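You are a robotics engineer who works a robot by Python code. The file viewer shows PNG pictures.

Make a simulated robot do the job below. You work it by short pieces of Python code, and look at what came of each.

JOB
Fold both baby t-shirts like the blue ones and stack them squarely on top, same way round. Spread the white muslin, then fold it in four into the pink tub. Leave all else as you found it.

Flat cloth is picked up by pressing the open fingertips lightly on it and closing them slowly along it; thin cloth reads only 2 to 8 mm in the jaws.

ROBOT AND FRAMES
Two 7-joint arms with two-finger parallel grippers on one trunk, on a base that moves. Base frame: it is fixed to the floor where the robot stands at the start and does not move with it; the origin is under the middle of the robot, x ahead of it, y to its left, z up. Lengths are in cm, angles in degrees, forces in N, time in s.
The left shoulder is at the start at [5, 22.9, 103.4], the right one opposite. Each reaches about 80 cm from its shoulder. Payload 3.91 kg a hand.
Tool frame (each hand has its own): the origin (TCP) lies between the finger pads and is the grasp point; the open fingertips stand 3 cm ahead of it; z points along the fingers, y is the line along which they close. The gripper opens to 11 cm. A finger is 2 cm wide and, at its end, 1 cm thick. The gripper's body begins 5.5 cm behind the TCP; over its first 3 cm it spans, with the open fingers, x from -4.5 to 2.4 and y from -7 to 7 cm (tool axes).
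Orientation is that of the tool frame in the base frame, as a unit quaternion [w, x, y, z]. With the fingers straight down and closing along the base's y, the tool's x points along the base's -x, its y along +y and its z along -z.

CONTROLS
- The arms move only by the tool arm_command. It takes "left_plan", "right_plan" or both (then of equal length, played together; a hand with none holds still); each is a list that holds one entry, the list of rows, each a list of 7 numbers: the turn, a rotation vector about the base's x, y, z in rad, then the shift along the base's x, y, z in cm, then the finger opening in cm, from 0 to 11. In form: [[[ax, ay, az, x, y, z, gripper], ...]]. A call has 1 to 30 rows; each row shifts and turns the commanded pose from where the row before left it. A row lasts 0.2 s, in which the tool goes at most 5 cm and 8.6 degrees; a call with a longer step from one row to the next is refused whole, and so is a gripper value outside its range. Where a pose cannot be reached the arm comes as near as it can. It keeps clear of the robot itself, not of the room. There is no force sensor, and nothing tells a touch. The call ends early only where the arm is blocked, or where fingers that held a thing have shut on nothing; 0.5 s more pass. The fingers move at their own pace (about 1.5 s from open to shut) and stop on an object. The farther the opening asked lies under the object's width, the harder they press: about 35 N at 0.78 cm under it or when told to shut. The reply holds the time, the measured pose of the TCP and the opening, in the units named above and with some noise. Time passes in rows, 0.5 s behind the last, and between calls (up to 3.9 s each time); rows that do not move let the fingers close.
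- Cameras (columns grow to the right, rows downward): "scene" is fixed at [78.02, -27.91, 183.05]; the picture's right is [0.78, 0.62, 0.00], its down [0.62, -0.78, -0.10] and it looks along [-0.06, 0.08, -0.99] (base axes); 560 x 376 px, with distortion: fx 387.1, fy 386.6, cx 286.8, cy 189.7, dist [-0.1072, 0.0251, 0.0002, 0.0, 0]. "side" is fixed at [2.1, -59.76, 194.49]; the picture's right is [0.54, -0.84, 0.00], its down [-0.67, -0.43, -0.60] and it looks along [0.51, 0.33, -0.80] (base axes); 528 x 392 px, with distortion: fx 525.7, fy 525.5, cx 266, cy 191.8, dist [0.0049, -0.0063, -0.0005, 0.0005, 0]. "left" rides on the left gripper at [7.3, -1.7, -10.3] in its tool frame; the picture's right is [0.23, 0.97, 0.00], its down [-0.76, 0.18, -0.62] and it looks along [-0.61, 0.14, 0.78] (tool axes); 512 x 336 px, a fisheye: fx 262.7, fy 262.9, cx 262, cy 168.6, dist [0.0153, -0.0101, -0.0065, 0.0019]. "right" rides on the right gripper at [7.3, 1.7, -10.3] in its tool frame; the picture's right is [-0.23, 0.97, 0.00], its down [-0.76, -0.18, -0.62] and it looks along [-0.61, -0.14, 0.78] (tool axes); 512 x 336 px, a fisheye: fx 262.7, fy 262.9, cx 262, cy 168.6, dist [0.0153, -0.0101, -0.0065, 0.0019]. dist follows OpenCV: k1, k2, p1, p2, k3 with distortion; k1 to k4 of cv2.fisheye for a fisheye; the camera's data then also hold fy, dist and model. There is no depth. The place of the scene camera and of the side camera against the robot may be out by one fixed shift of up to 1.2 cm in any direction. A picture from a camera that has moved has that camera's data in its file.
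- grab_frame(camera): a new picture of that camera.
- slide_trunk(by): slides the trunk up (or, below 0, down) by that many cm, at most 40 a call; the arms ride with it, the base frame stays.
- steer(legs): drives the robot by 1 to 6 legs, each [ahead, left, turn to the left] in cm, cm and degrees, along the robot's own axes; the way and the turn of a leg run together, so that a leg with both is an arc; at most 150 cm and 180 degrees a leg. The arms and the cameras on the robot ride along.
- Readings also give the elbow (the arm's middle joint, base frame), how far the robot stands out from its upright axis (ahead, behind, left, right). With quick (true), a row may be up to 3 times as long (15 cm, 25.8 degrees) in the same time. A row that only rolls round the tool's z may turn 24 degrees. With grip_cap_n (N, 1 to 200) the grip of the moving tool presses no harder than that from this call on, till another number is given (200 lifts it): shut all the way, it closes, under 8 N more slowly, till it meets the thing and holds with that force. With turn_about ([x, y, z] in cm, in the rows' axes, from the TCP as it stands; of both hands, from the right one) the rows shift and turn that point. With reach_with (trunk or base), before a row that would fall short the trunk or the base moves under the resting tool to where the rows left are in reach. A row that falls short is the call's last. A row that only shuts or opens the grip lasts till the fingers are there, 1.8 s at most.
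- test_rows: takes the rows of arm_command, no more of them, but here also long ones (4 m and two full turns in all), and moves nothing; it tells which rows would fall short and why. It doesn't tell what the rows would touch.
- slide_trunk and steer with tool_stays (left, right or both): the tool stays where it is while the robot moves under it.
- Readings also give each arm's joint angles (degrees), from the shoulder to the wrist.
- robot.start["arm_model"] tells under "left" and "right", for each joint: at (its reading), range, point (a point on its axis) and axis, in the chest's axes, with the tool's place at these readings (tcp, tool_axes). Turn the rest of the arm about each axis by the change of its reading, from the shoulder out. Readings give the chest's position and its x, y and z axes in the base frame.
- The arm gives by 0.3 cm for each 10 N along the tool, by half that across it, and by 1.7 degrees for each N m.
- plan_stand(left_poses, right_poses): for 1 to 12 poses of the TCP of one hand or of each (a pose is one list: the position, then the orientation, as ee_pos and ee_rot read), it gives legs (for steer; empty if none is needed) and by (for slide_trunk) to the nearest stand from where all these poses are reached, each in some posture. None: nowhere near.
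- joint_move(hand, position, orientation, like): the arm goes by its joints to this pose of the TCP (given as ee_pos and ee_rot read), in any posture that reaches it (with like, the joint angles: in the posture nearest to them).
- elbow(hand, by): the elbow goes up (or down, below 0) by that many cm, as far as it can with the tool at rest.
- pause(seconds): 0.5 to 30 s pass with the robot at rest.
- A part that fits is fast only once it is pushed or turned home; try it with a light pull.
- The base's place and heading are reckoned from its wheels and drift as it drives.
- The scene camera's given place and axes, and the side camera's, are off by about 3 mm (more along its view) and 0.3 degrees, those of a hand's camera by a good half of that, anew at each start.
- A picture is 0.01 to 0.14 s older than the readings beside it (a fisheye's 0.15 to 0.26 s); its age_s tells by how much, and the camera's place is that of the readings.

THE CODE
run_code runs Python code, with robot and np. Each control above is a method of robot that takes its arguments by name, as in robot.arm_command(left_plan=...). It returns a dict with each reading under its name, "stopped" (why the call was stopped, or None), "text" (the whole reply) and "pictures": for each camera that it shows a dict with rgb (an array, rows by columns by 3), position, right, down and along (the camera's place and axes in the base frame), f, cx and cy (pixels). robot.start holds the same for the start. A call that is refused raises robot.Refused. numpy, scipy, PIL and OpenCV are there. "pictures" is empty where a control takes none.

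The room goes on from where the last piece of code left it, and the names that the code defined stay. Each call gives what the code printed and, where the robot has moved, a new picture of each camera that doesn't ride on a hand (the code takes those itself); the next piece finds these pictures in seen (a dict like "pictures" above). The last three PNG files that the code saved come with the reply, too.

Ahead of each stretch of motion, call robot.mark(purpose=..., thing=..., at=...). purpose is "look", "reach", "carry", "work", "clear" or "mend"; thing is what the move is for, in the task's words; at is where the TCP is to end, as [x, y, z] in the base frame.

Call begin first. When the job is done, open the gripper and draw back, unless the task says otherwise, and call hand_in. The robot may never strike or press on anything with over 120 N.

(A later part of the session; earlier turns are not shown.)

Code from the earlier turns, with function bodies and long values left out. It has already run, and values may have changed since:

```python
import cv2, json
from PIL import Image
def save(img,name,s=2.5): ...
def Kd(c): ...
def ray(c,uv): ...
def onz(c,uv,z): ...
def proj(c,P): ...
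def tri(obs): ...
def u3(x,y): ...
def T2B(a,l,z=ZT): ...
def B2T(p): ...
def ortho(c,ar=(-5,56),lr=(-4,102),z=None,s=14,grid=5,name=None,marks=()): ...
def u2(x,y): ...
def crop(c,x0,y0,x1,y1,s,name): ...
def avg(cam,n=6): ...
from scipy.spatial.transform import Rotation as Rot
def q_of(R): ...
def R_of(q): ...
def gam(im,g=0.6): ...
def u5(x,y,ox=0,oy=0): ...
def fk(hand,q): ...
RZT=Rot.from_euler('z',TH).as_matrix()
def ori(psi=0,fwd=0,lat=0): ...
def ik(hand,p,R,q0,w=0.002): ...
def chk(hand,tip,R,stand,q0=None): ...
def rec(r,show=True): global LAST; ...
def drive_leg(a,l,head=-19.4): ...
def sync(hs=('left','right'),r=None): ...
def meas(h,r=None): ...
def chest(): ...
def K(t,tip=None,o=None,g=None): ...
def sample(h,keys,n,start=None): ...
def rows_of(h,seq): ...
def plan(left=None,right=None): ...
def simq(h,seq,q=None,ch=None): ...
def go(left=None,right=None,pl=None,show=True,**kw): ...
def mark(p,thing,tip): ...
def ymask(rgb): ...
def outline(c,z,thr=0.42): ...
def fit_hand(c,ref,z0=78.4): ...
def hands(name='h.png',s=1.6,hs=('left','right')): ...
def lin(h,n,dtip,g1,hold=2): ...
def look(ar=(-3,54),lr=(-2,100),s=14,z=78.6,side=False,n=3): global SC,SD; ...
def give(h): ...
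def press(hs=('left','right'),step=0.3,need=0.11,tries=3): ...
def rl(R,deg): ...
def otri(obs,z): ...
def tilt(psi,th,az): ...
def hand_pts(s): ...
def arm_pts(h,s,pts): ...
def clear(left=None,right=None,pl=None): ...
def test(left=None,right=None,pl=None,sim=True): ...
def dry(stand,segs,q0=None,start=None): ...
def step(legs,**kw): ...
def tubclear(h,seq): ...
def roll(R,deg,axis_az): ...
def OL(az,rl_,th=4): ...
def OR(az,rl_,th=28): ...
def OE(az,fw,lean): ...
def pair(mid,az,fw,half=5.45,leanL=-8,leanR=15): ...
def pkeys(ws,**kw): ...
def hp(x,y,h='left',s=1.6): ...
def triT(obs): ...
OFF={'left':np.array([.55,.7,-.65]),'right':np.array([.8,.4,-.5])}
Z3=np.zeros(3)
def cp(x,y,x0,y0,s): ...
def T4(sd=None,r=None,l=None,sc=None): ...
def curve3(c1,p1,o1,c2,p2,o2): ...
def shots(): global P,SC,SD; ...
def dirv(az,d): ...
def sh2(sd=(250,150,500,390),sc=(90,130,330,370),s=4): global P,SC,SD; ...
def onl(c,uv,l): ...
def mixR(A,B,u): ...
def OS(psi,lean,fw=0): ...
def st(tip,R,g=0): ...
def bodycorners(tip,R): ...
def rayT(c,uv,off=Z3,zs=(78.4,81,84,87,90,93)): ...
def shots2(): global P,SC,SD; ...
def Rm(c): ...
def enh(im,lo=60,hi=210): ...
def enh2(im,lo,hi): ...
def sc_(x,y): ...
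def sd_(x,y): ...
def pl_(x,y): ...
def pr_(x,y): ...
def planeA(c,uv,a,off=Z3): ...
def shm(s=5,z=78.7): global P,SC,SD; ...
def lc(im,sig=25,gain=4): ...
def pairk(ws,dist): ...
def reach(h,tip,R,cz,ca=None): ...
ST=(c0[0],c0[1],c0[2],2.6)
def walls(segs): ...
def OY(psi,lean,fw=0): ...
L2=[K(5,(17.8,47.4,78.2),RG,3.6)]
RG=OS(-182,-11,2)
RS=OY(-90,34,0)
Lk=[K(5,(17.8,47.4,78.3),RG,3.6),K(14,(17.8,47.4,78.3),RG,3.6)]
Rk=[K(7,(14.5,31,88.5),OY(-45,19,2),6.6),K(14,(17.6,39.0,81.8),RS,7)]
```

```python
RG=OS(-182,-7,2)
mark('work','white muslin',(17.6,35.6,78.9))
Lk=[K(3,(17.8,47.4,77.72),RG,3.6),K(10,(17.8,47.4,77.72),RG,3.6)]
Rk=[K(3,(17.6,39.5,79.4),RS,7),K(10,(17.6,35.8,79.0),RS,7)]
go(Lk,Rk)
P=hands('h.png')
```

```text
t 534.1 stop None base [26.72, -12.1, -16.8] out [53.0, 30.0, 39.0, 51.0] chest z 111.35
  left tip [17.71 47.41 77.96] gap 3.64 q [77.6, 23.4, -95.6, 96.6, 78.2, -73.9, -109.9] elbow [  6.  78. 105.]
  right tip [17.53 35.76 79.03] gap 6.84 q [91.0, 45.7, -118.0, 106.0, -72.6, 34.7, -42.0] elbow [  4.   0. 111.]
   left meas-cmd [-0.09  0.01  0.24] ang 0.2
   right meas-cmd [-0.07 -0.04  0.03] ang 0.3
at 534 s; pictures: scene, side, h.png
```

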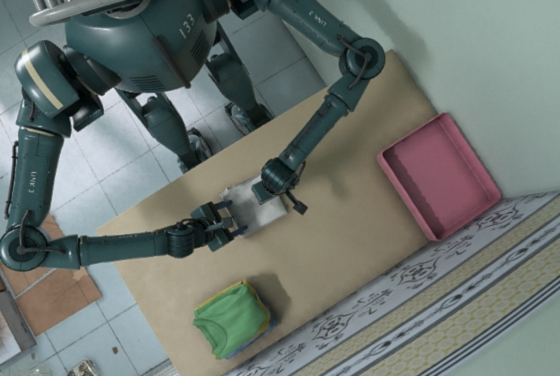

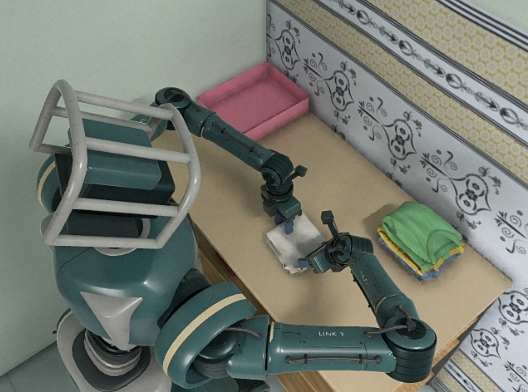

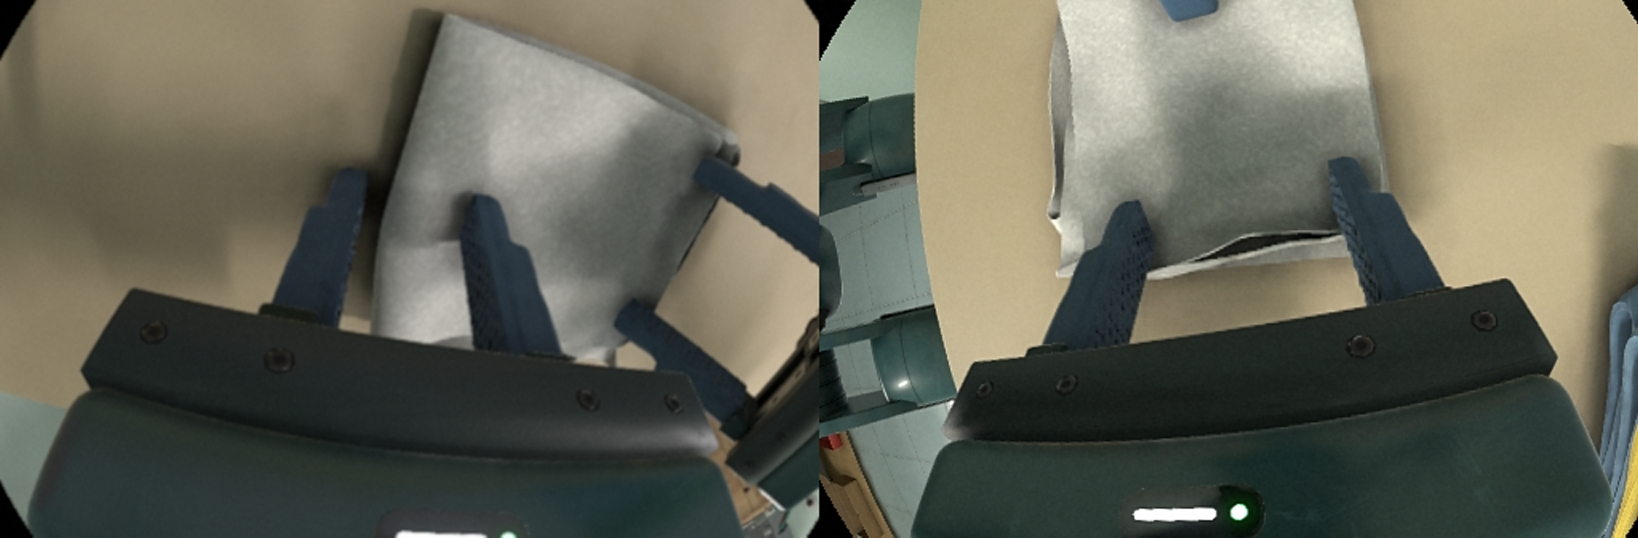

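```python
cr=avg('right',5); cl=avg('left',5)
A=ortho(cl,(8,27),(28,51),z=78.3,s=36,grid=2); B=ortho(cr,(8,27),(28,51),z=78.4,s=36,grid=2)
Image.fromarray(np.hstack([enh(A,30,200),enh(B,30,220)])).save('b.png')
```

```text
at 534 s; pictures: b.png
```

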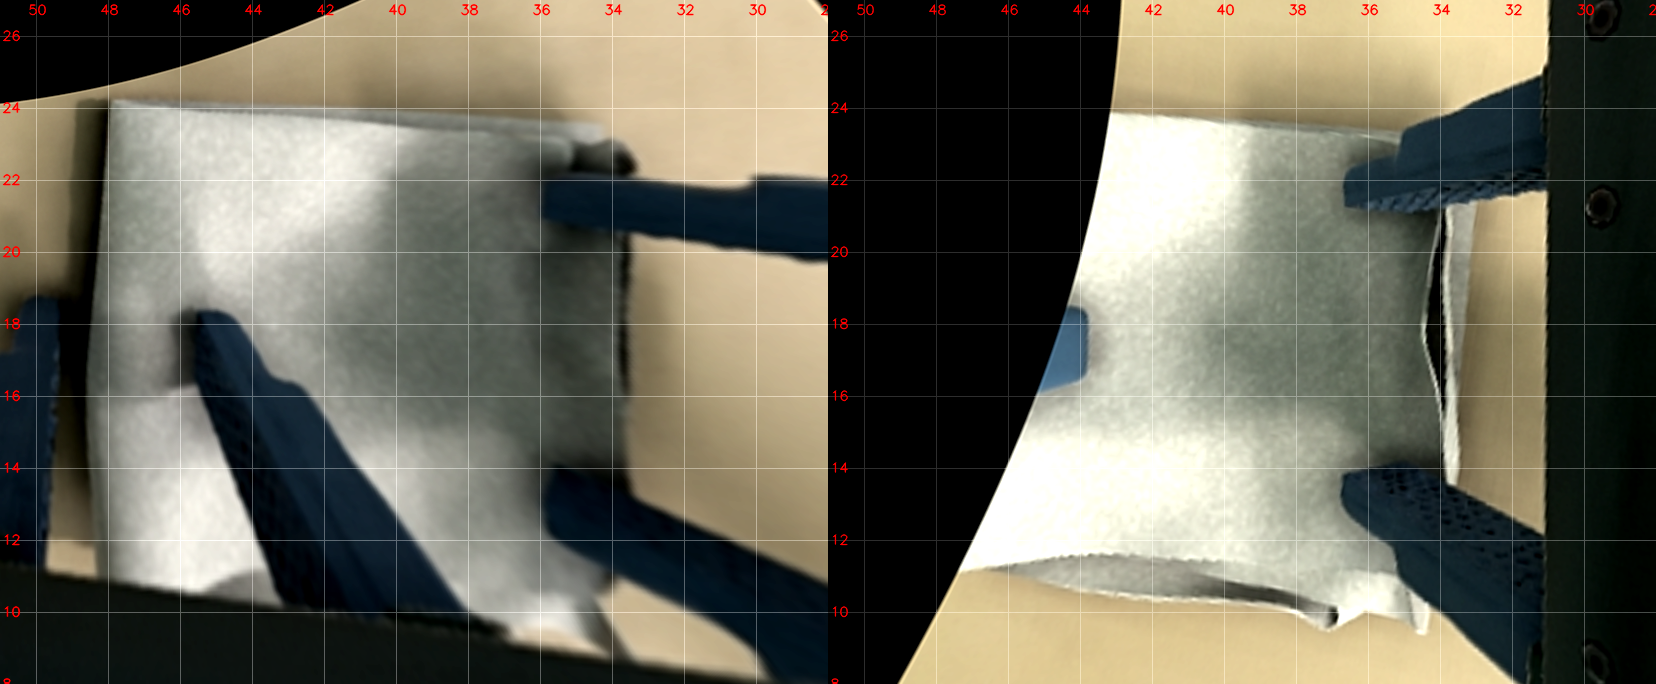

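```python
mark('work','white muslin',(17.6,33.0,81.0))
Rk=[K(4,(17.6,34.4,79.05),RS,7),K(6,(17.6,33.6,79.4),RS,7),K(9,(17.6,32.0,82.0),RS,7)]
go(None,Rk)
cr=avg('right',5); cl=avg('left',5)
A=ortho(cl,(8,27),(28,51),z=78.3,s=36,grid=2); B=ortho(cr,(8,27),(28,51),z=78.4,s=36,grid=2)
Image.fromarray(np.hstack([enh(A,30,200),enh(B,30,220)])).save('b.png')
P=hands('h.png')
```

```text
t 536.3 stop None base [26.72, -12.1, -16.8] out [53.0, 30.0, 39.0, 54.0] chest z 111.35
  left tip [17.71 47.42 77.96] gap 3.63 q [77.6, 23.5, -95.6, 96.6, 78.2, -73.9, -109.9] elbow [  6.  78. 105.]
  right tip [17.59 32.03 82.07] gap 6.85 q [93.7, 53.4, -115.7, 108.7, -69.1, 40.9, -47.2] elbow [  1.  -3. 112.]
   right meas-cmd [-0.01  0.03  0.07] ang 0.2
at 536 s; pictures: scene, side, b.png, h.png
```

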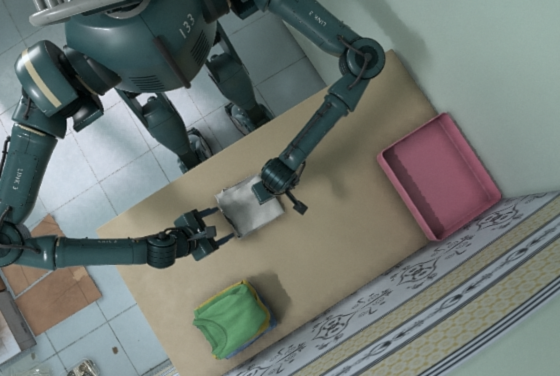

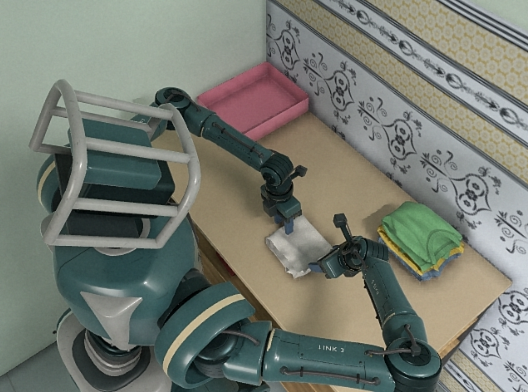

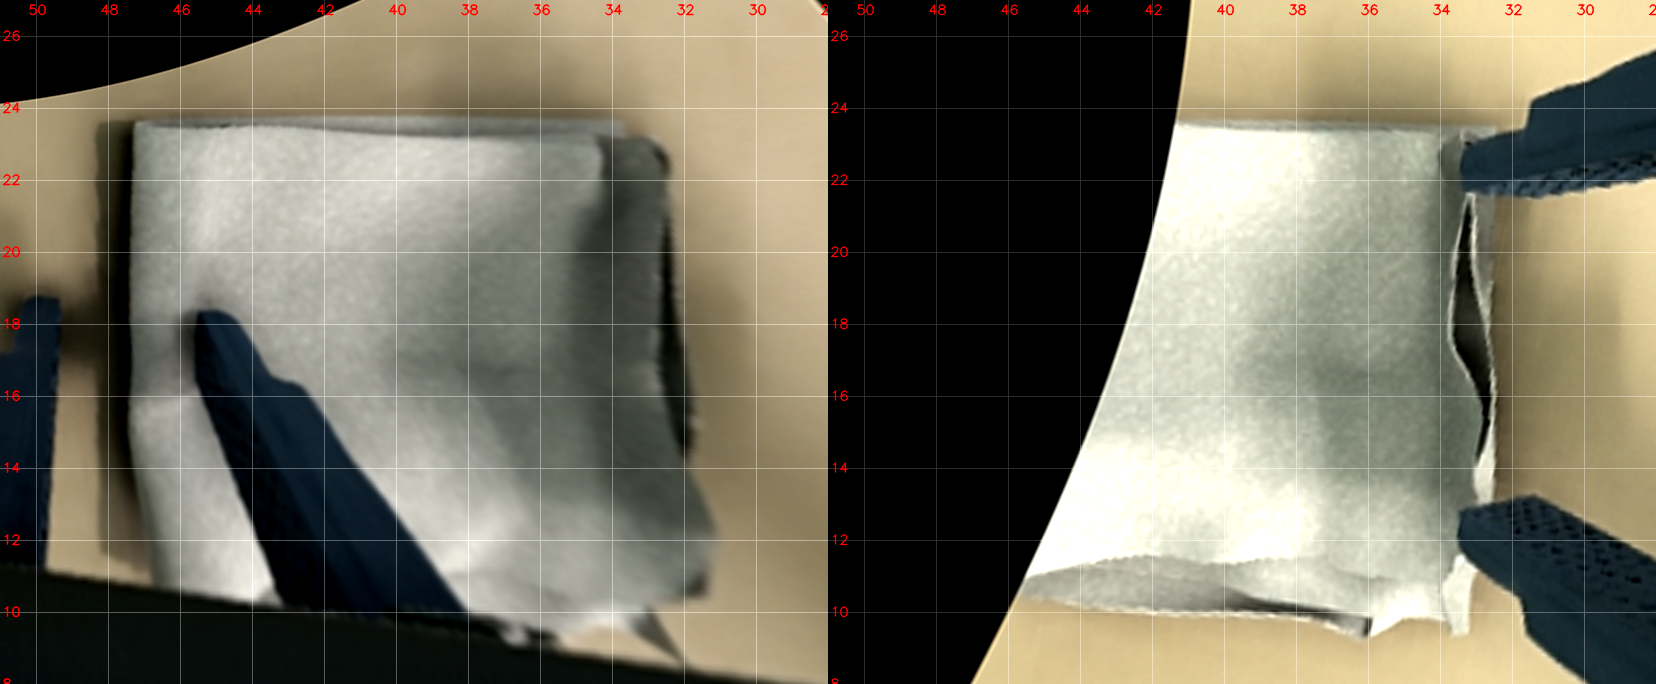

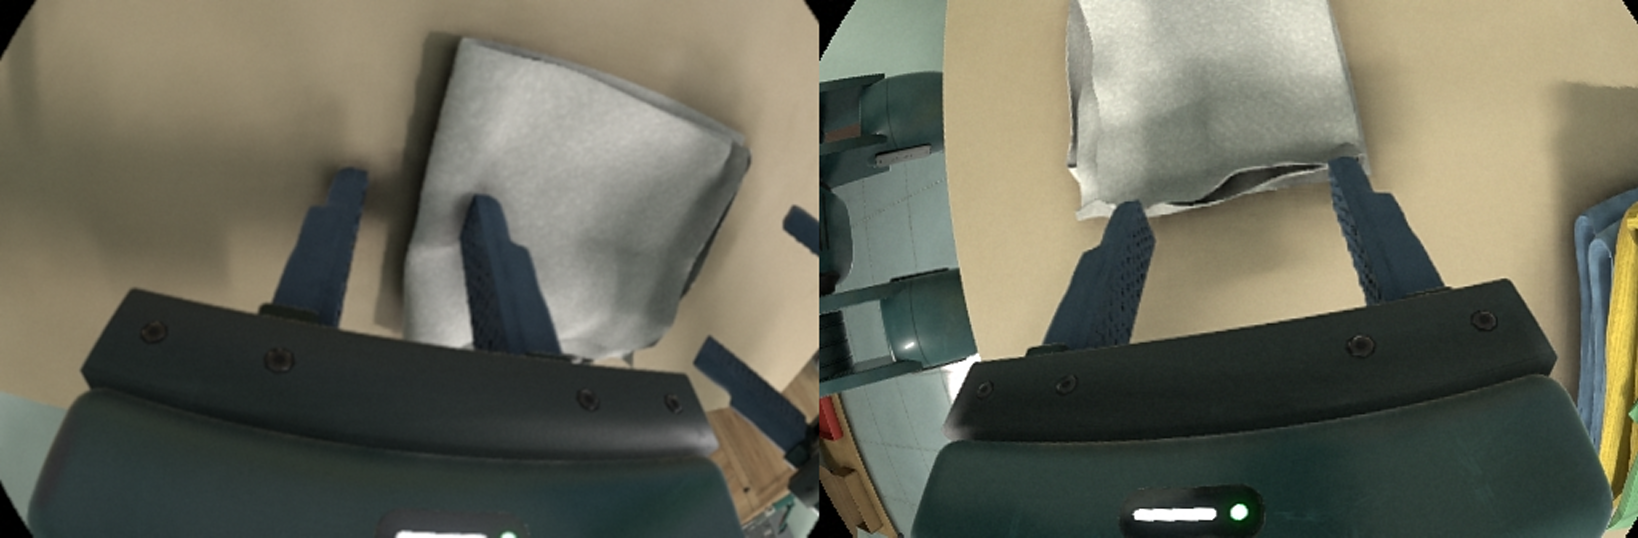

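```python
RG=OS(-180,-4.5,2)
mark('reach','white muslin',(17.4,45.9,77.8))
Lk=[K(2,(17.7,47.3,79.1),RG,3.6),K(4,(17.4,45.9,79.1),RG,3.6),K(7,(17.4,45.9,77.9),RG,3.6),K(10,(17.4,45.9,77.9),RG,3.6)]
Rk=[K(4,(15.5,27.5,86.5),OY(-88,26,2),7),K(10,(10.5,20,93),OY(-80,10,4),7)]
test(Lk,Rk)
```

```text
left rows 10 max step 0.96 max turn 1.6
  ik err 0.0 end q [  78.   20.  -96.   95.   77.  -76. -105.] elbow l range 76 77 end elbow [  7.  76. 105.]
right rows 10 max step 1.9 max turn 3.0
  ik err 0.0 end q [ 120.   72. -116.  131.  -80.   76.  -42.] elbow l range -8 -3 end elbow [ -8.  -8. 116.]
every row is in reach
clear: arms 10.8 (row 0), left wall 14.8, back wall 24.3, lowest body z 85.7
at 536 s; pictures: scene, side
```

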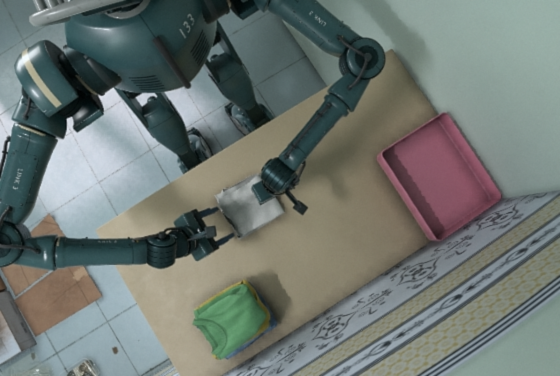

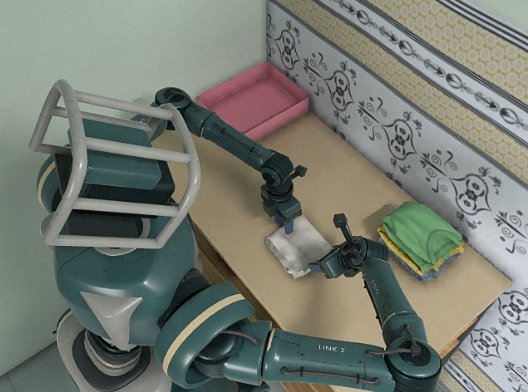

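```python
Lk=[K(2,(17.7,47.3,79.2),RG,3.6),K(4,(17.4,45.9,79.2),RG,3.6),K(7,(17.4,45.9,77.9),RG,3.6),K(13,(17.4,45.9,77.9),RG,3.6)]
Rk=[K(4,(15.5,28,86),OY(-65,25,2),7),K(13,(9.5,21.5,92),OY(0,6,6),7)]
test(Lk,Rk)
go(Lk,Rk)
press(('left',),step=0.15,need=0.18,tries=3)
P=hands('h.png')
```

```text
left rows 13 max step 1.03 max turn 1.6
  ik err 0.0 end q [  78.   20.  -96.   95.   77.  -76. -105.] elbow l range 76 77 end elbow [  7.  76. 105.]
right rows 13 max step 1.59 max turn 7.6
  ik err 0.0 end q [ 116.   68. -113.  135.  -86.   76. -113.] elbow l range -8 -3 end elbow [ -6.  -8. 116.]
every row is in reach
clear: arms 9.5 (row 3), left wall 14.8, back wall 24.3, lowest body z 85.7
t 539.4 stop None base [26.72, -12.1, -16.8] out [53.0, 30.0, 37.0, 57.0] chest z 111.32
  left tip [17.27 45.93 77.86] gap 3.63 q [77.9, 19.7, -96.1, 95.5, 77.2, -76.1, -105.4] elbow [  7.  76. 105.]
  right tip [ 9.45 21.49 91.98] gap 6.85 q [116.5, 68.5, -113.4, 135.4, -85.8, 76.6, -112.3] elbow [ -6.  -8. 116.]
   left meas-cmd [-0.13  0.03 -0.04] ang 0.3
   right meas-cmd [-0.05 -0.01 -0.02] ang 0.2
{'left': (0.24, array([17.26, 45.92, 77.84]))}
at 540 s; pictures: scene, side, h.png
```

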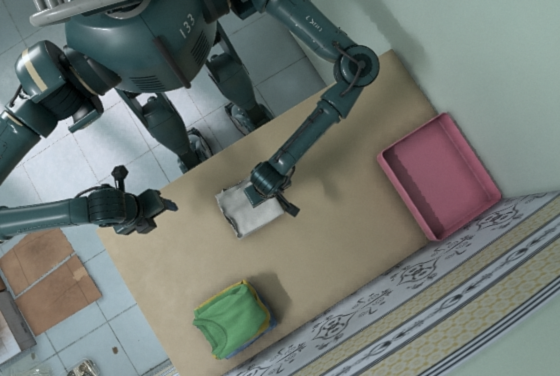

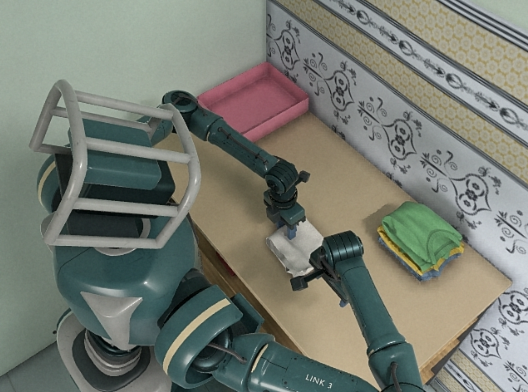

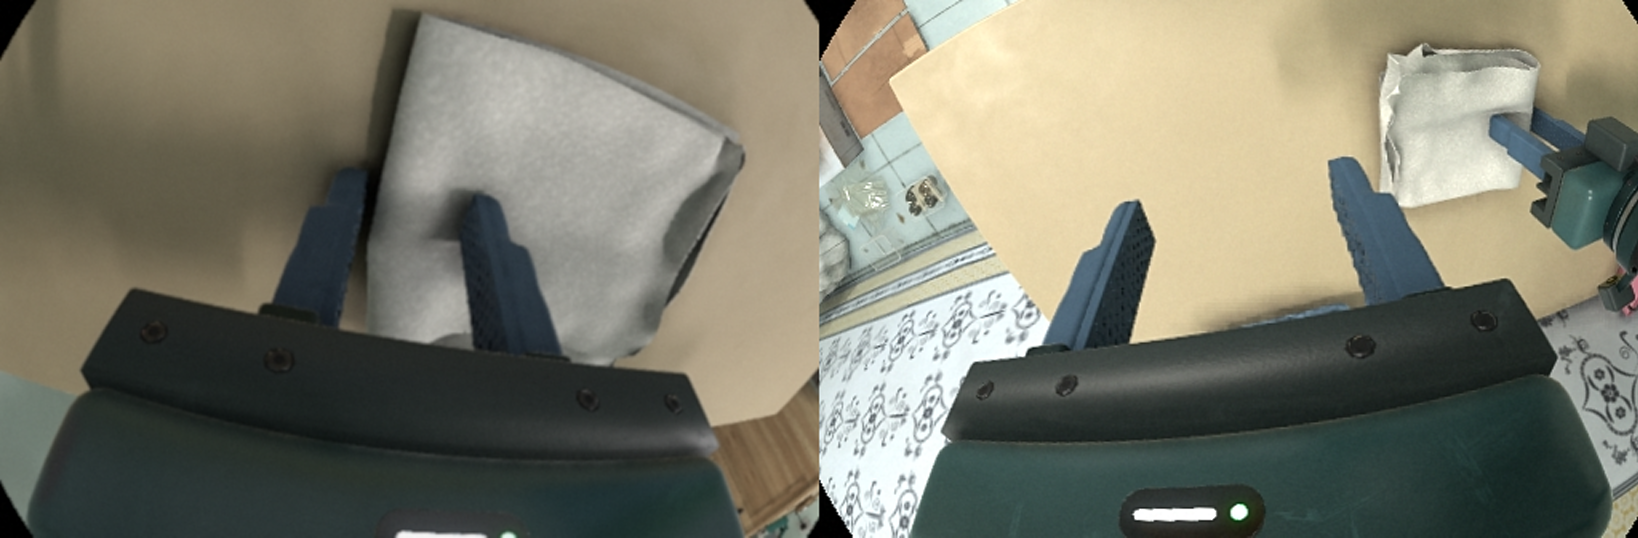

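```python
go(pl={'left':lin('left',4,(0,-0.7,0),1.8,0)})
P=hands('h.png',s=2,hs=('left',))
```

```text
t 541.5 stop None base [26.72, -12.1, -16.8] out [53.0, 30.0, 37.0, 57.0] chest z 111.38
  left tip [17.3  45.36 77.78] gap 1.75 q [78.5, 18.5, -97.2, 94.8, 77.3, -75.5, -104.7] elbow [  7.  75. 105.]
  right tip [ 9.47 21.55 91.98] gap 6.85 q [116.3, 68.4, -113.5, 135.3, -85.9, 76.4, -112.1] elbow [ -6.  -8. 116.]
   left meas-cmd [-0.1   0.16  0.18] ang 0.3
at 542 s; pictures: scene, side, h.png
```

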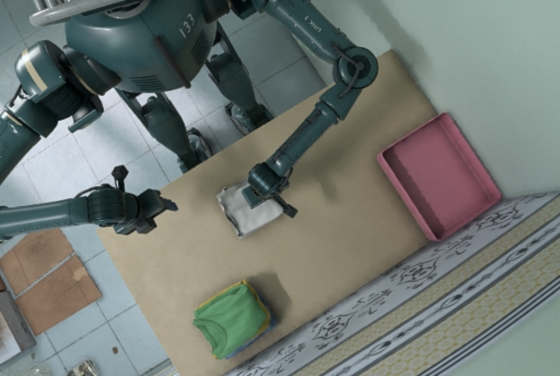

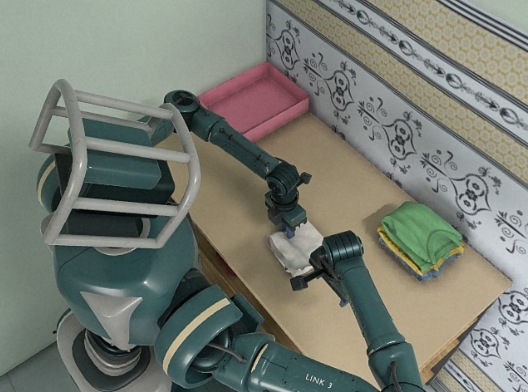

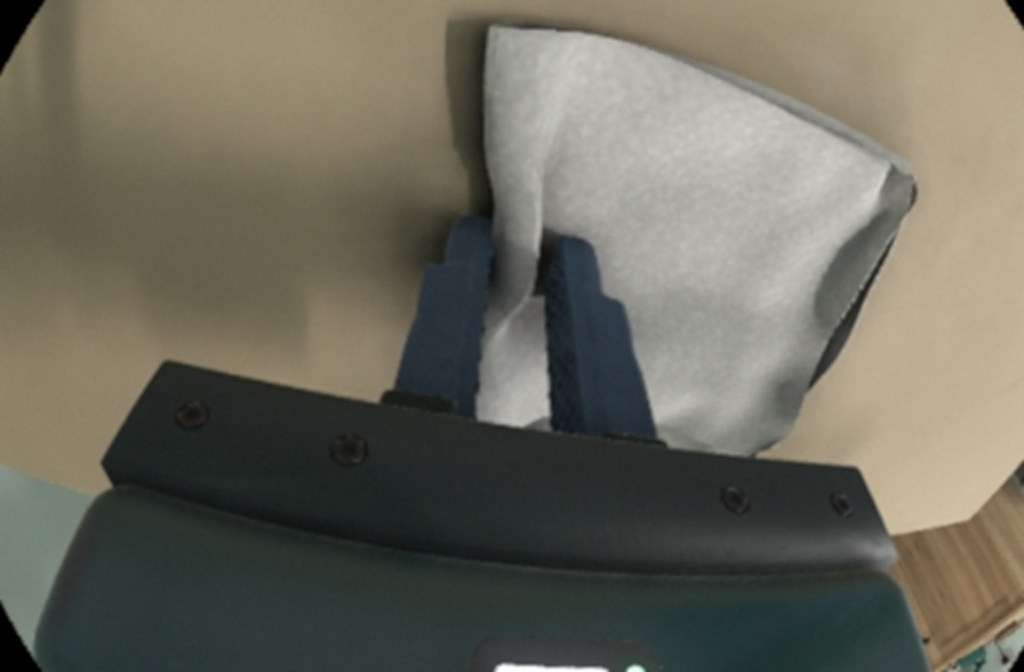

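```python
go(pl={'left':lin('left',4,(0,-0.6,0),0.0,4)})
P=hands('h.png')
```

```text
t 543.2 stop None base [26.72, -12.09, -16.8] out [53.0, 30.0, 36.0, 57.0] chest z 111.38
  left tip [17.3  44.65 77.78] gap 0.93 q [78.4, 17.4, -97.0, 94.0, 77.3, -75.5, -104.4] elbow [  7.  74. 105.]
  right tip [ 9.47 21.53 91.98] gap 6.85 q [116.4, 68.4, -113.5, 135.3, -85.9, 76.4, -112.1] elbow [ -6.  -8. 116.]
   left meas-cmd [-0.1   0.05  0.18] ang 0.3
at 543 s; pictures: scene, side, h.png
```

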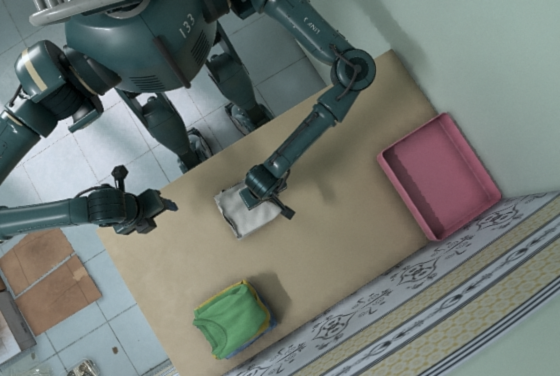

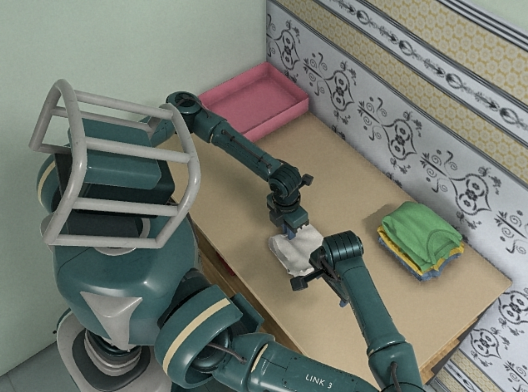

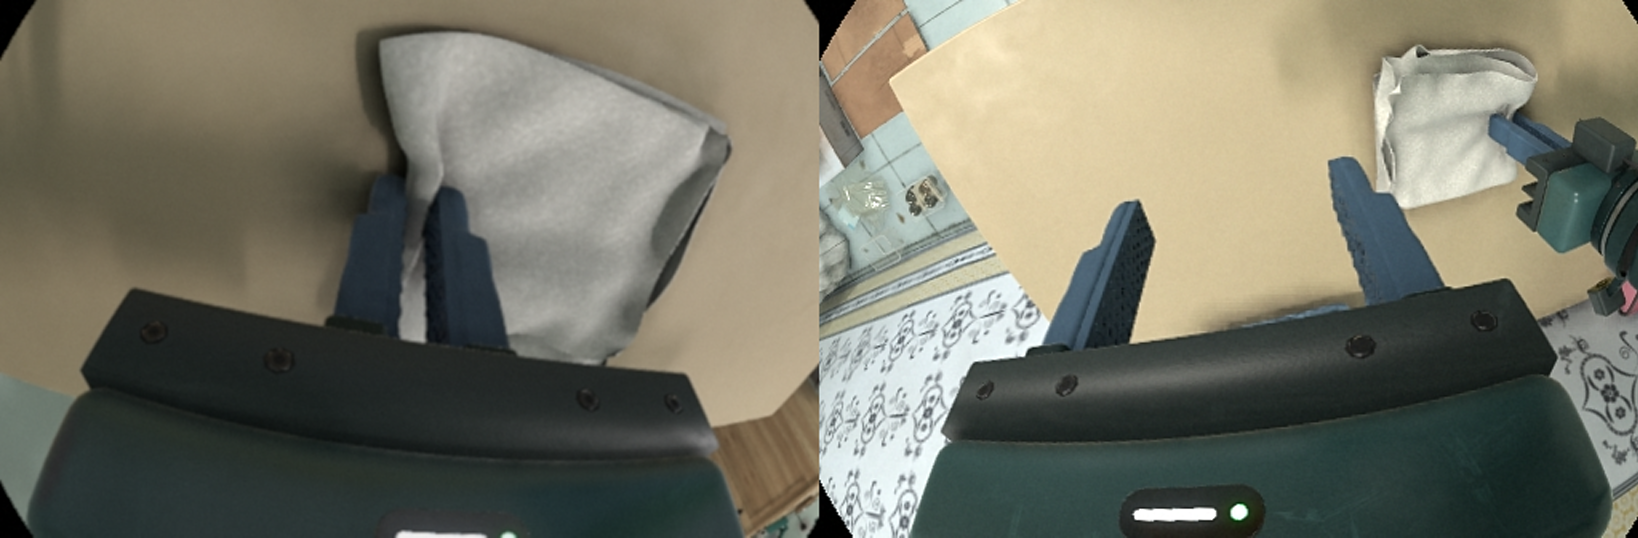

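```python
mark('carry','white muslin',(17.6,44,85))
Lk=[K(2,(17.4,44.6,79.0),RG,0),K(7,(17.8,44.4,85.5),OS(-180,-3,2),0)]
go(Lk,None)
P=hands('h.png')
crop(P['right'],340,0,512,170,5,'a.png');
```

```text
t 545.1 stop None base [26.72, -12.1, -16.8] out [53.0, 30.0, 35.0, 57.0] chest z 111.38
  left tip [17.69 44.43 85.41] gap 0.89 q [85.3, 16.8, -91.7, 95.8, 84.1, -84.2, -103.5] elbow [  8.  74. 109.]
  right tip [ 9.5  21.51 91.98] gap 6.85 q [116.4, 68.4, -113.4, 135.3, -85.9, 76.4, -112.1] elbow [ -6.  -8. 116.]
   left meas-cmd [-0.11  0.03 -0.09] ang 0.2
at 545 s; pictures: scene, side, h.png, a.png
```

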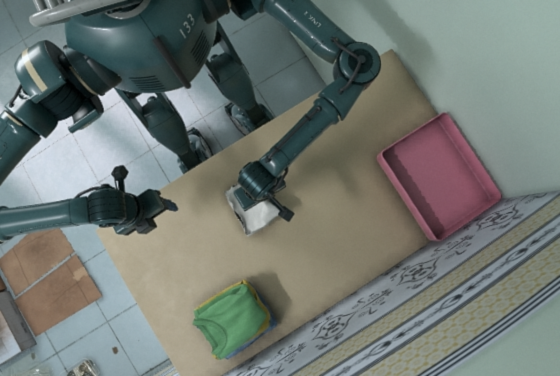

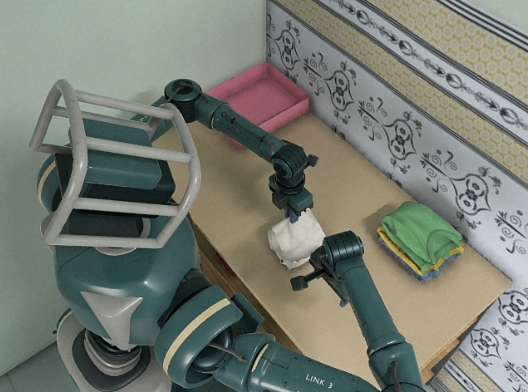

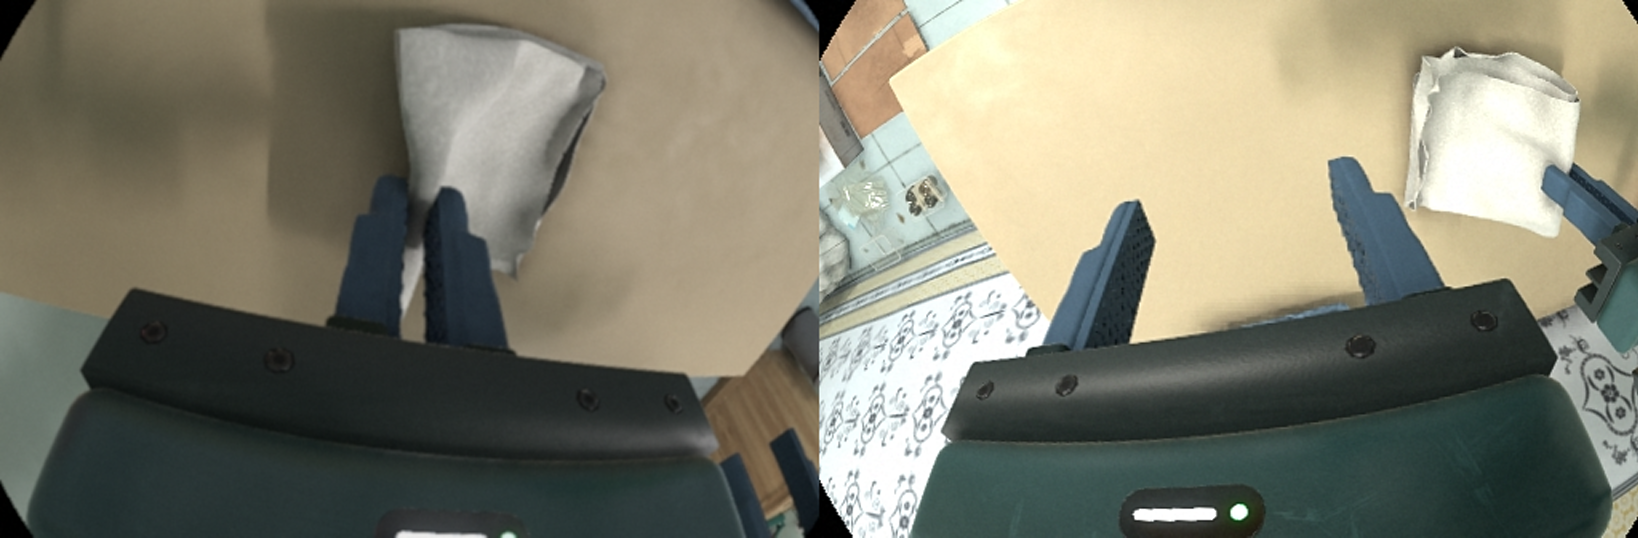

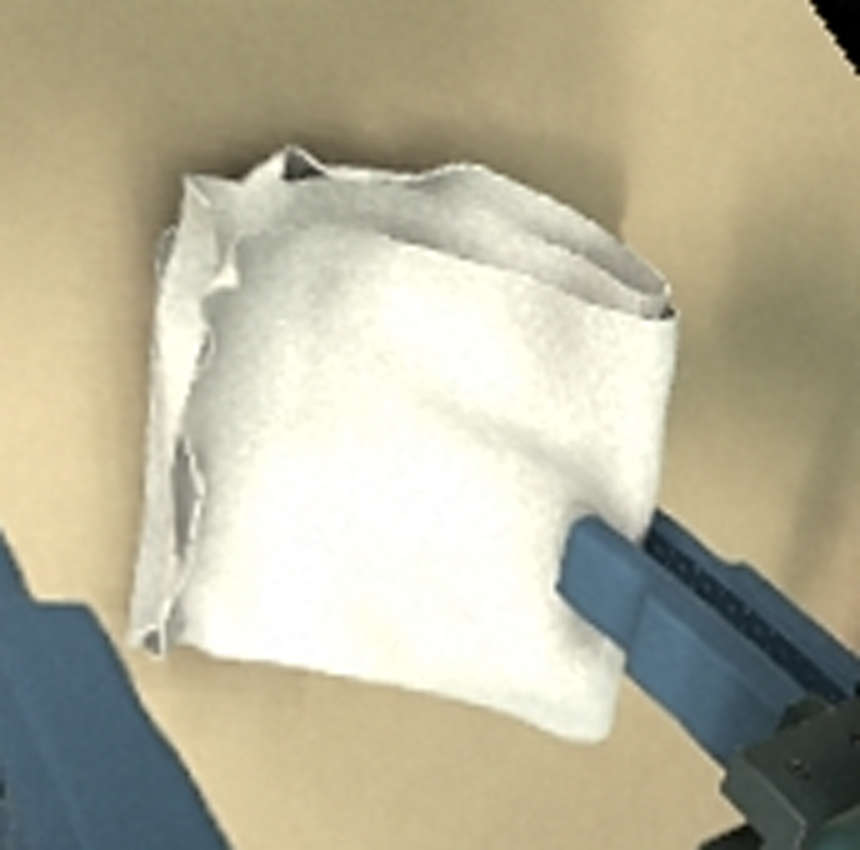

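```python
mark('carry','white muslin',(19,46,95))
Lk=[K(5,(18,43.8,90),OS(-180,-2,2),0),K(10,(19,46,95),OS(-176,-1,3),0)]
test(Lk,None)
go(Lk,None)
P=hands('h.png')
crop(P['right'],340,30,512,200,5,'a.png');
```

```text
left rows 10 max step 1.27 max turn 0.9
  ik err 0.0 end q [  95.   17.  -86.   94.   92.  -94. -102.] elbow l range 73 75 end elbow [  8.  75. 114.]
every row is in reach
clear: arms 10.0 (row 4), left wall 17.6, back wall 23.5, lowest body z 94.4
t 547.6 stop None base [26.72, -12.1, -16.8] out [54.0, 30.0, 36.0, 57.0] chest z 111.43
  left tip [18.88 46.04 94.96] gap 0.89 q [94.7, 17.5, -85.9, 94.3, 92.4, -93.7, -101.9] elbow [  8.  75. 114.]
  right tip [ 9.5  21.51 91.98] gap 6.85 q [116.3, 68.4, -113.5, 135.3, -86.0, 76.4, -112.1] elbow [ -6.  -8. 116.]
   left meas-cmd [-0.12  0.04 -0.04] ang 0.4
at 548 s; pictures: scene, side, h.png, a.png
```

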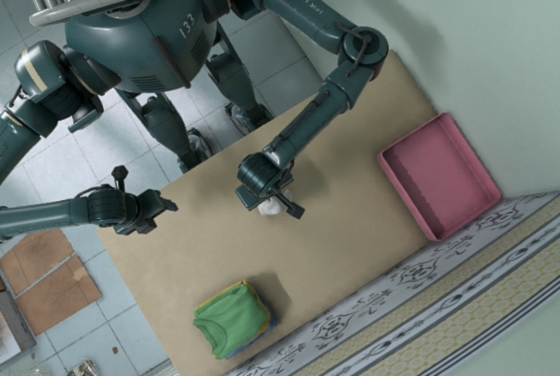

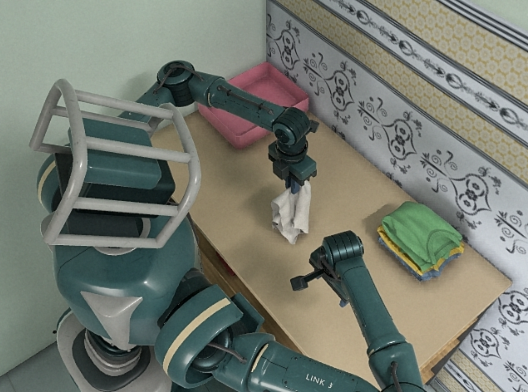

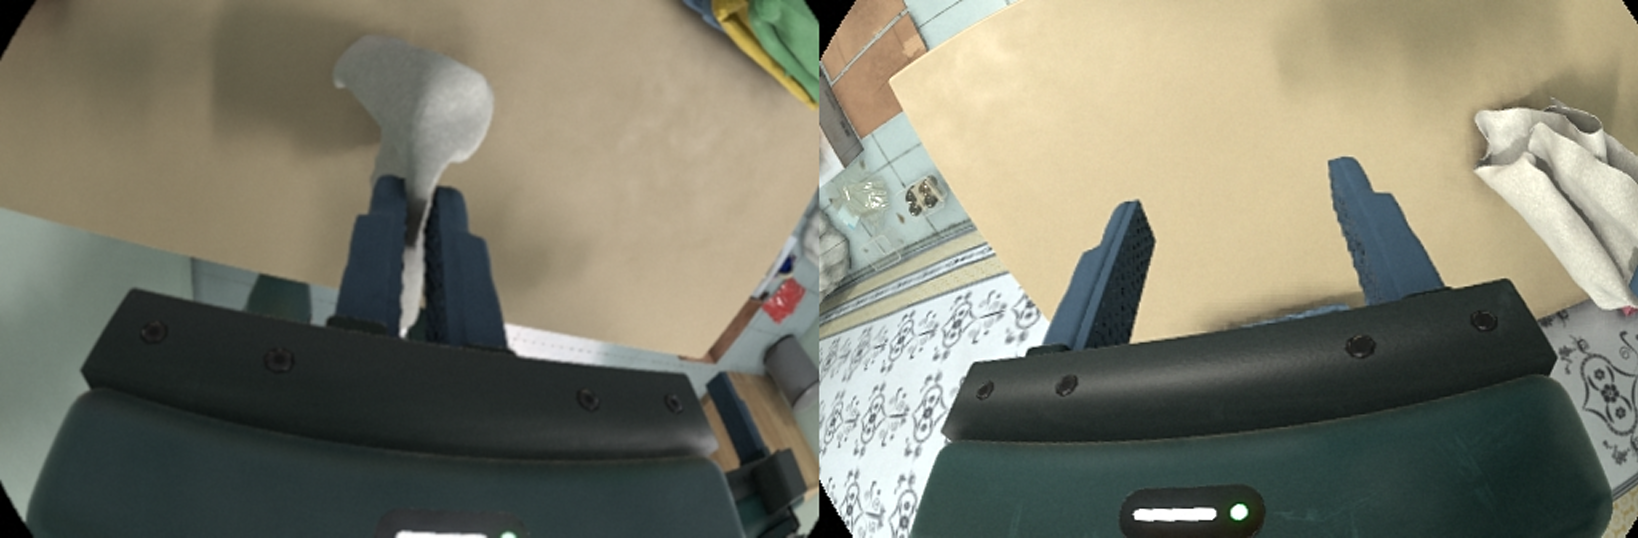

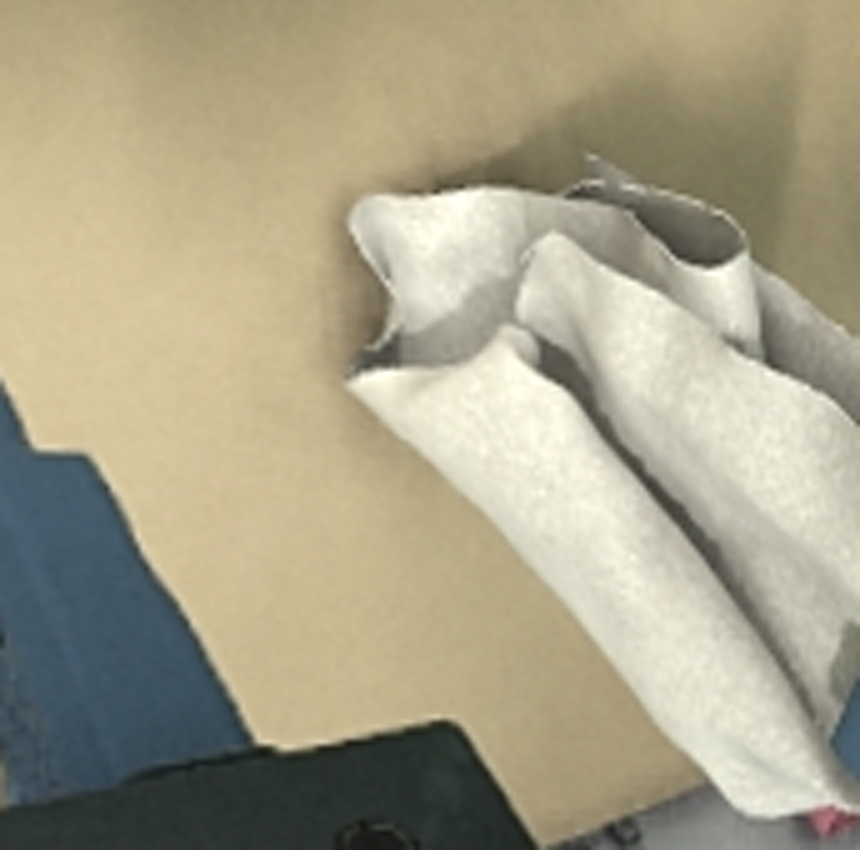

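```python
SD=avg('side',8); SC=avg('scene',6); cr=avg('right',6); cl=avg('left',6)
crop(SD,255,165,335,255,10,'a.png')
im1=cv2.resize(cr['rgb'][50:210,390:512],None,fx=6,fy=6,interpolation=cv2.INTER_CUBIC)
im2=cv2.resize(cl['rgb'][5:225,185:325],None,fx=960/220,fy=960/220,interpolation=cv2.INTER_CUBIC)
Image.fromarray(np.hstack([enh(im2,30,180),enh(im1,40,250)])).save('b.png')
crop(SC,225,160,315,235,10,'c.png');
```

```text
at 548 s; pictures: a.png, b.png, c.png
```

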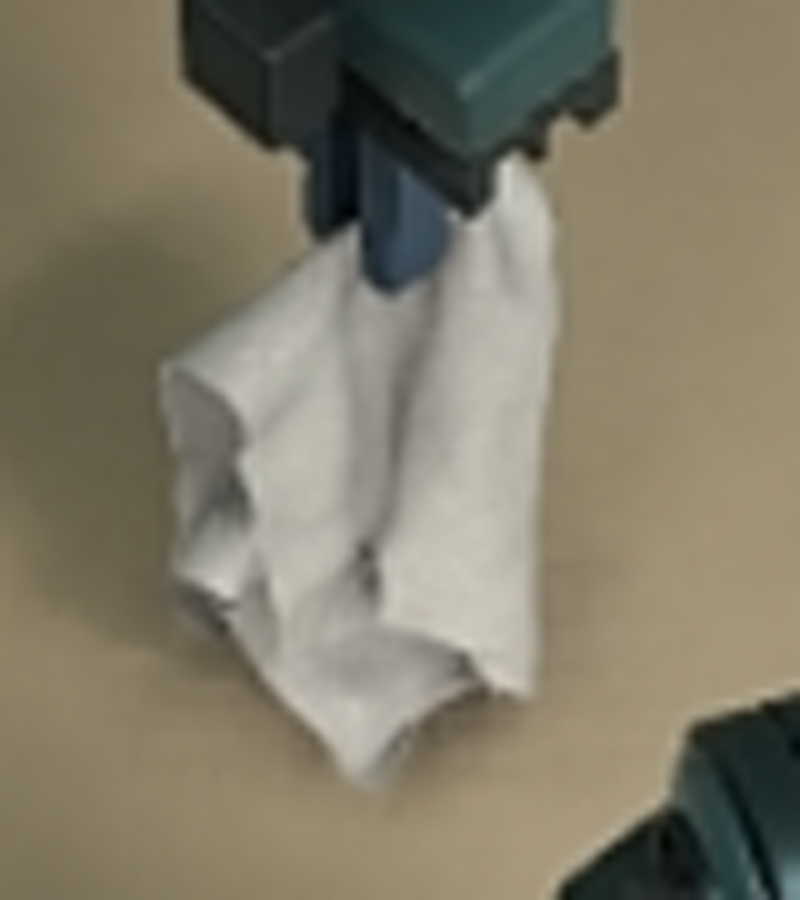

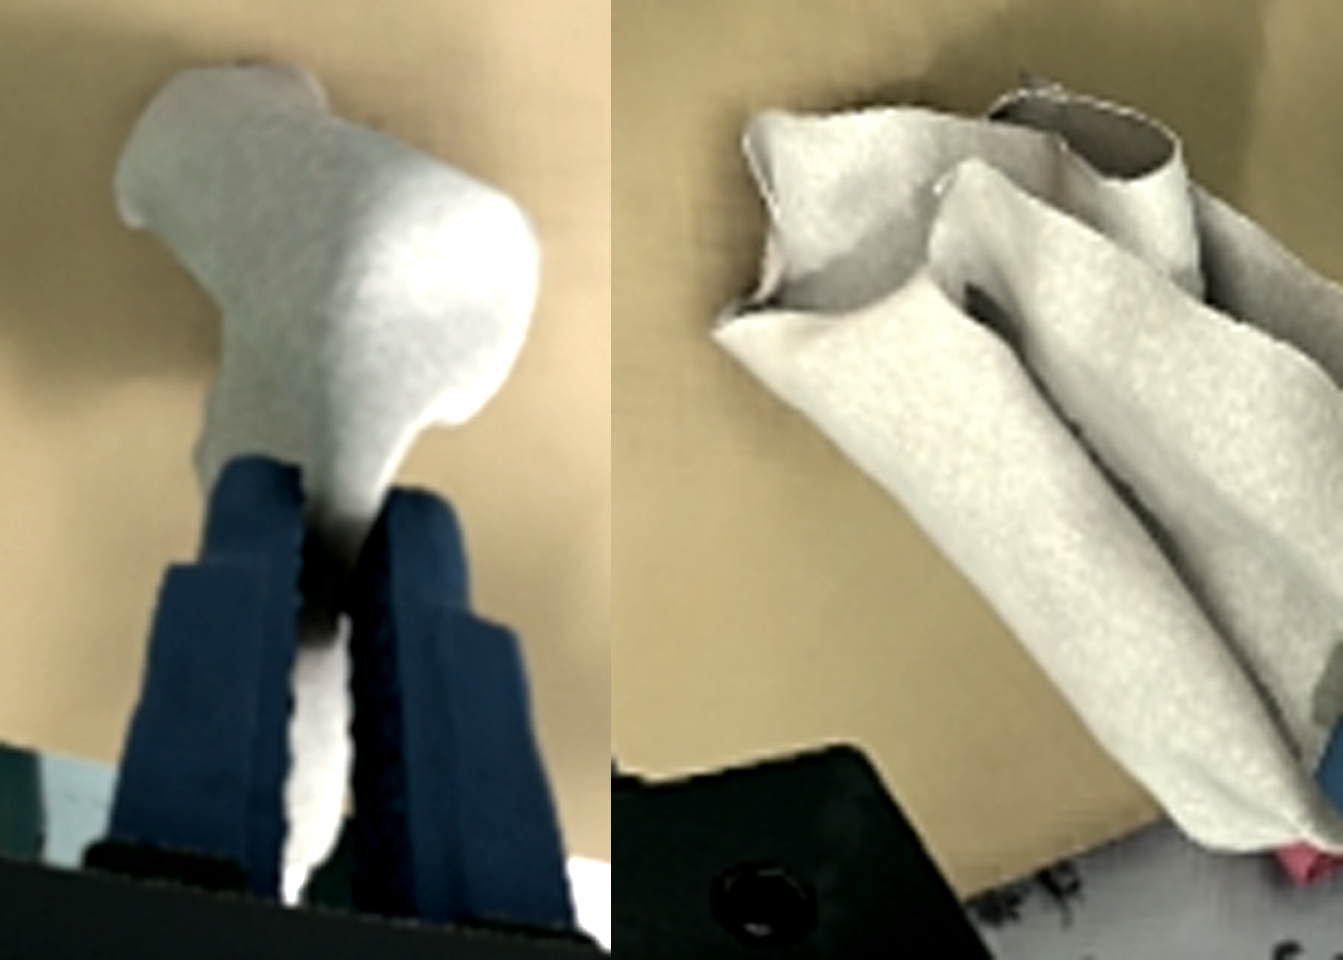

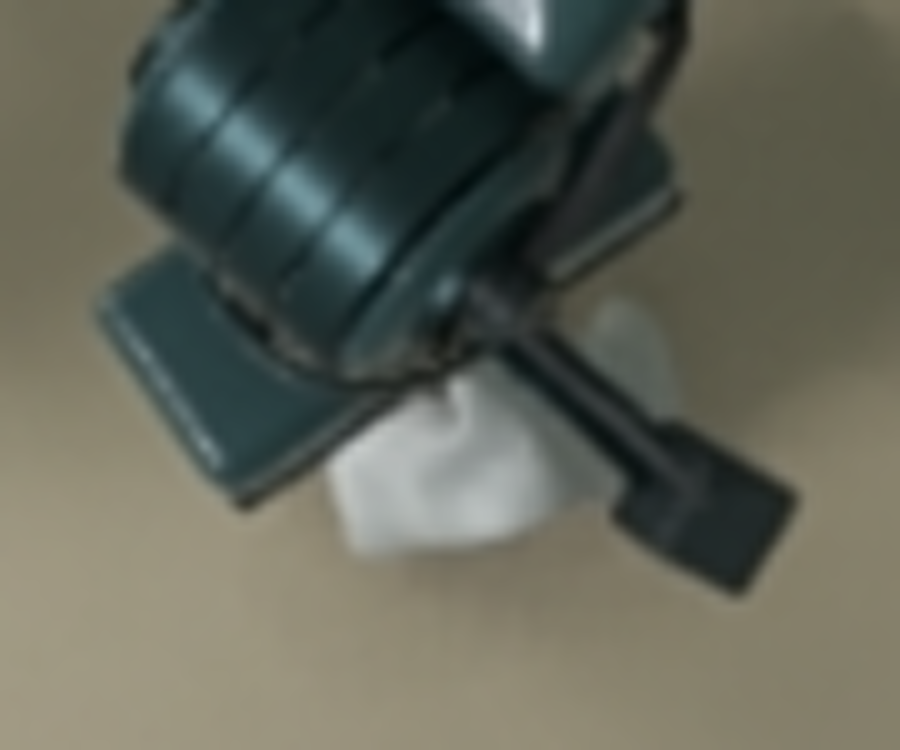

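```python
def sd(x,y): return (SD,(255+x/10-.5,165+y/10-.5),Z3)
def rr(x,y): return (cr,(390+(x-611)/6-.5,50+y/6-.5),OFF['right'])
def ll(x,y): s=960/220; return (cl,(185+x/s-.5,5+y/s-.5),OFF['left'])
def sc(x,y): return (SC,(225+x/10-.5,160+y/10-.5),Z3)
print('tips fixed',meas('left')[0]-OFF['left'])
print('far lower corner (tube)',triT([sd(530,695),rr(718,332)]))
print('inner free corner',triT([sd(370,790),rr(755,120)]))
print('inner fold end',triT([sd(215,600),rr(1130,180)]))
print('behind corner',triT([sd(185,610),rr(1030,85)]))
print('top layer near corner',triT([sd(285,655),rr(972,160)]))
print('top lobe',triT([sd(385,620),rr(930,275)]))
print('far top corner',triT([sd(545,200),rr(1200,845)]), triT([sd(545,200),sc(355,550)]))
for l in (44,45,46,47):
    v=RZT.T@ray(SD,sd(168,368)[1])[0]; o=B2T(SD['position']); print('near top corner',(o+v*(l-o[1])/v[1]).round(1))
```

```text
tips fixed [18.33157798 45.33624038 95.61377093]
far lower corner (tube) (array([21.3, 41.6, 77.5]), [0.07, 0.07])
inner free corner (array([15.9, 41.9, 77.7]), [0.26, 0.26])
inner fold end (array([12.7, 44.3, 86.8]), [0.03, 0.03])
behind corner (array([14.3, 47.7, 80.7]), [0.27, 0.27])
top layer near corner (array([14.6, 44. , 82.7]), [0.22, 0.22])
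top lobe (array([17.3, 43.4, 82.6]), [0.27, 0.27])
far top corner (array([23.6, 45. , 93.4]), [0.07, 0.07]) (array([21.3, 42. , 98.2]), [0.67, 0.67])
near top corner [10.9 44.  98.3]
near top corner [11.8 45.  96.5]
near top corner [12.6 46.  94.8]
near top corner [13.4 47.  93. ]
at 548 s; pictures: none, as the robot has not moved
```

```python
mark('mend','white muslin',(19.5,58.5,79.4))
Lk=[K(4,(19.2,48,92),OS(-179,-3,7),0),K(10,(19.5,53,86),OS(-180,-6,8),0),K(17,(19.5,58.5,79.6),OS(-180,-10,3),0)]
test(Lk,None)
go(Lk,None)
shm()
```

```text
left rows 17 max step 1.41 max turn 1.3
  ik err 0.0 end q [  78.   43.  -93.  102.   82.  -71. -123.] elbow l range 75 86 end elbow [  1.  86. 106.]
every row is in reach
clear: arms 12.5 (row 0), left wall 5.8, back wall 22.8, lowest body z 86.7
t 552.2 stop None base [26.72, -12.1, -16.8] out [55.0, 30.0, 48.0, 57.0] chest z 111.46
  left tip [19.35 58.5  79.53] gap 0.88 q [77.2, 42.5, -92.2, 102.0, 81.4, -71.7, -122.6] elbow [  1.  86. 106.]
  right tip [ 9.5  21.51 91.98] gap 6.85 q [116.3, 68.4, -113.5, 135.3, -86.0, 76.3, -112.0] elbow [ -6.  -8. 117.]
   left meas-cmd [-0.15 -0.   -0.07] ang 0.3
at 552 s; pictures: scene, side, h.png, b.png, c.png
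```

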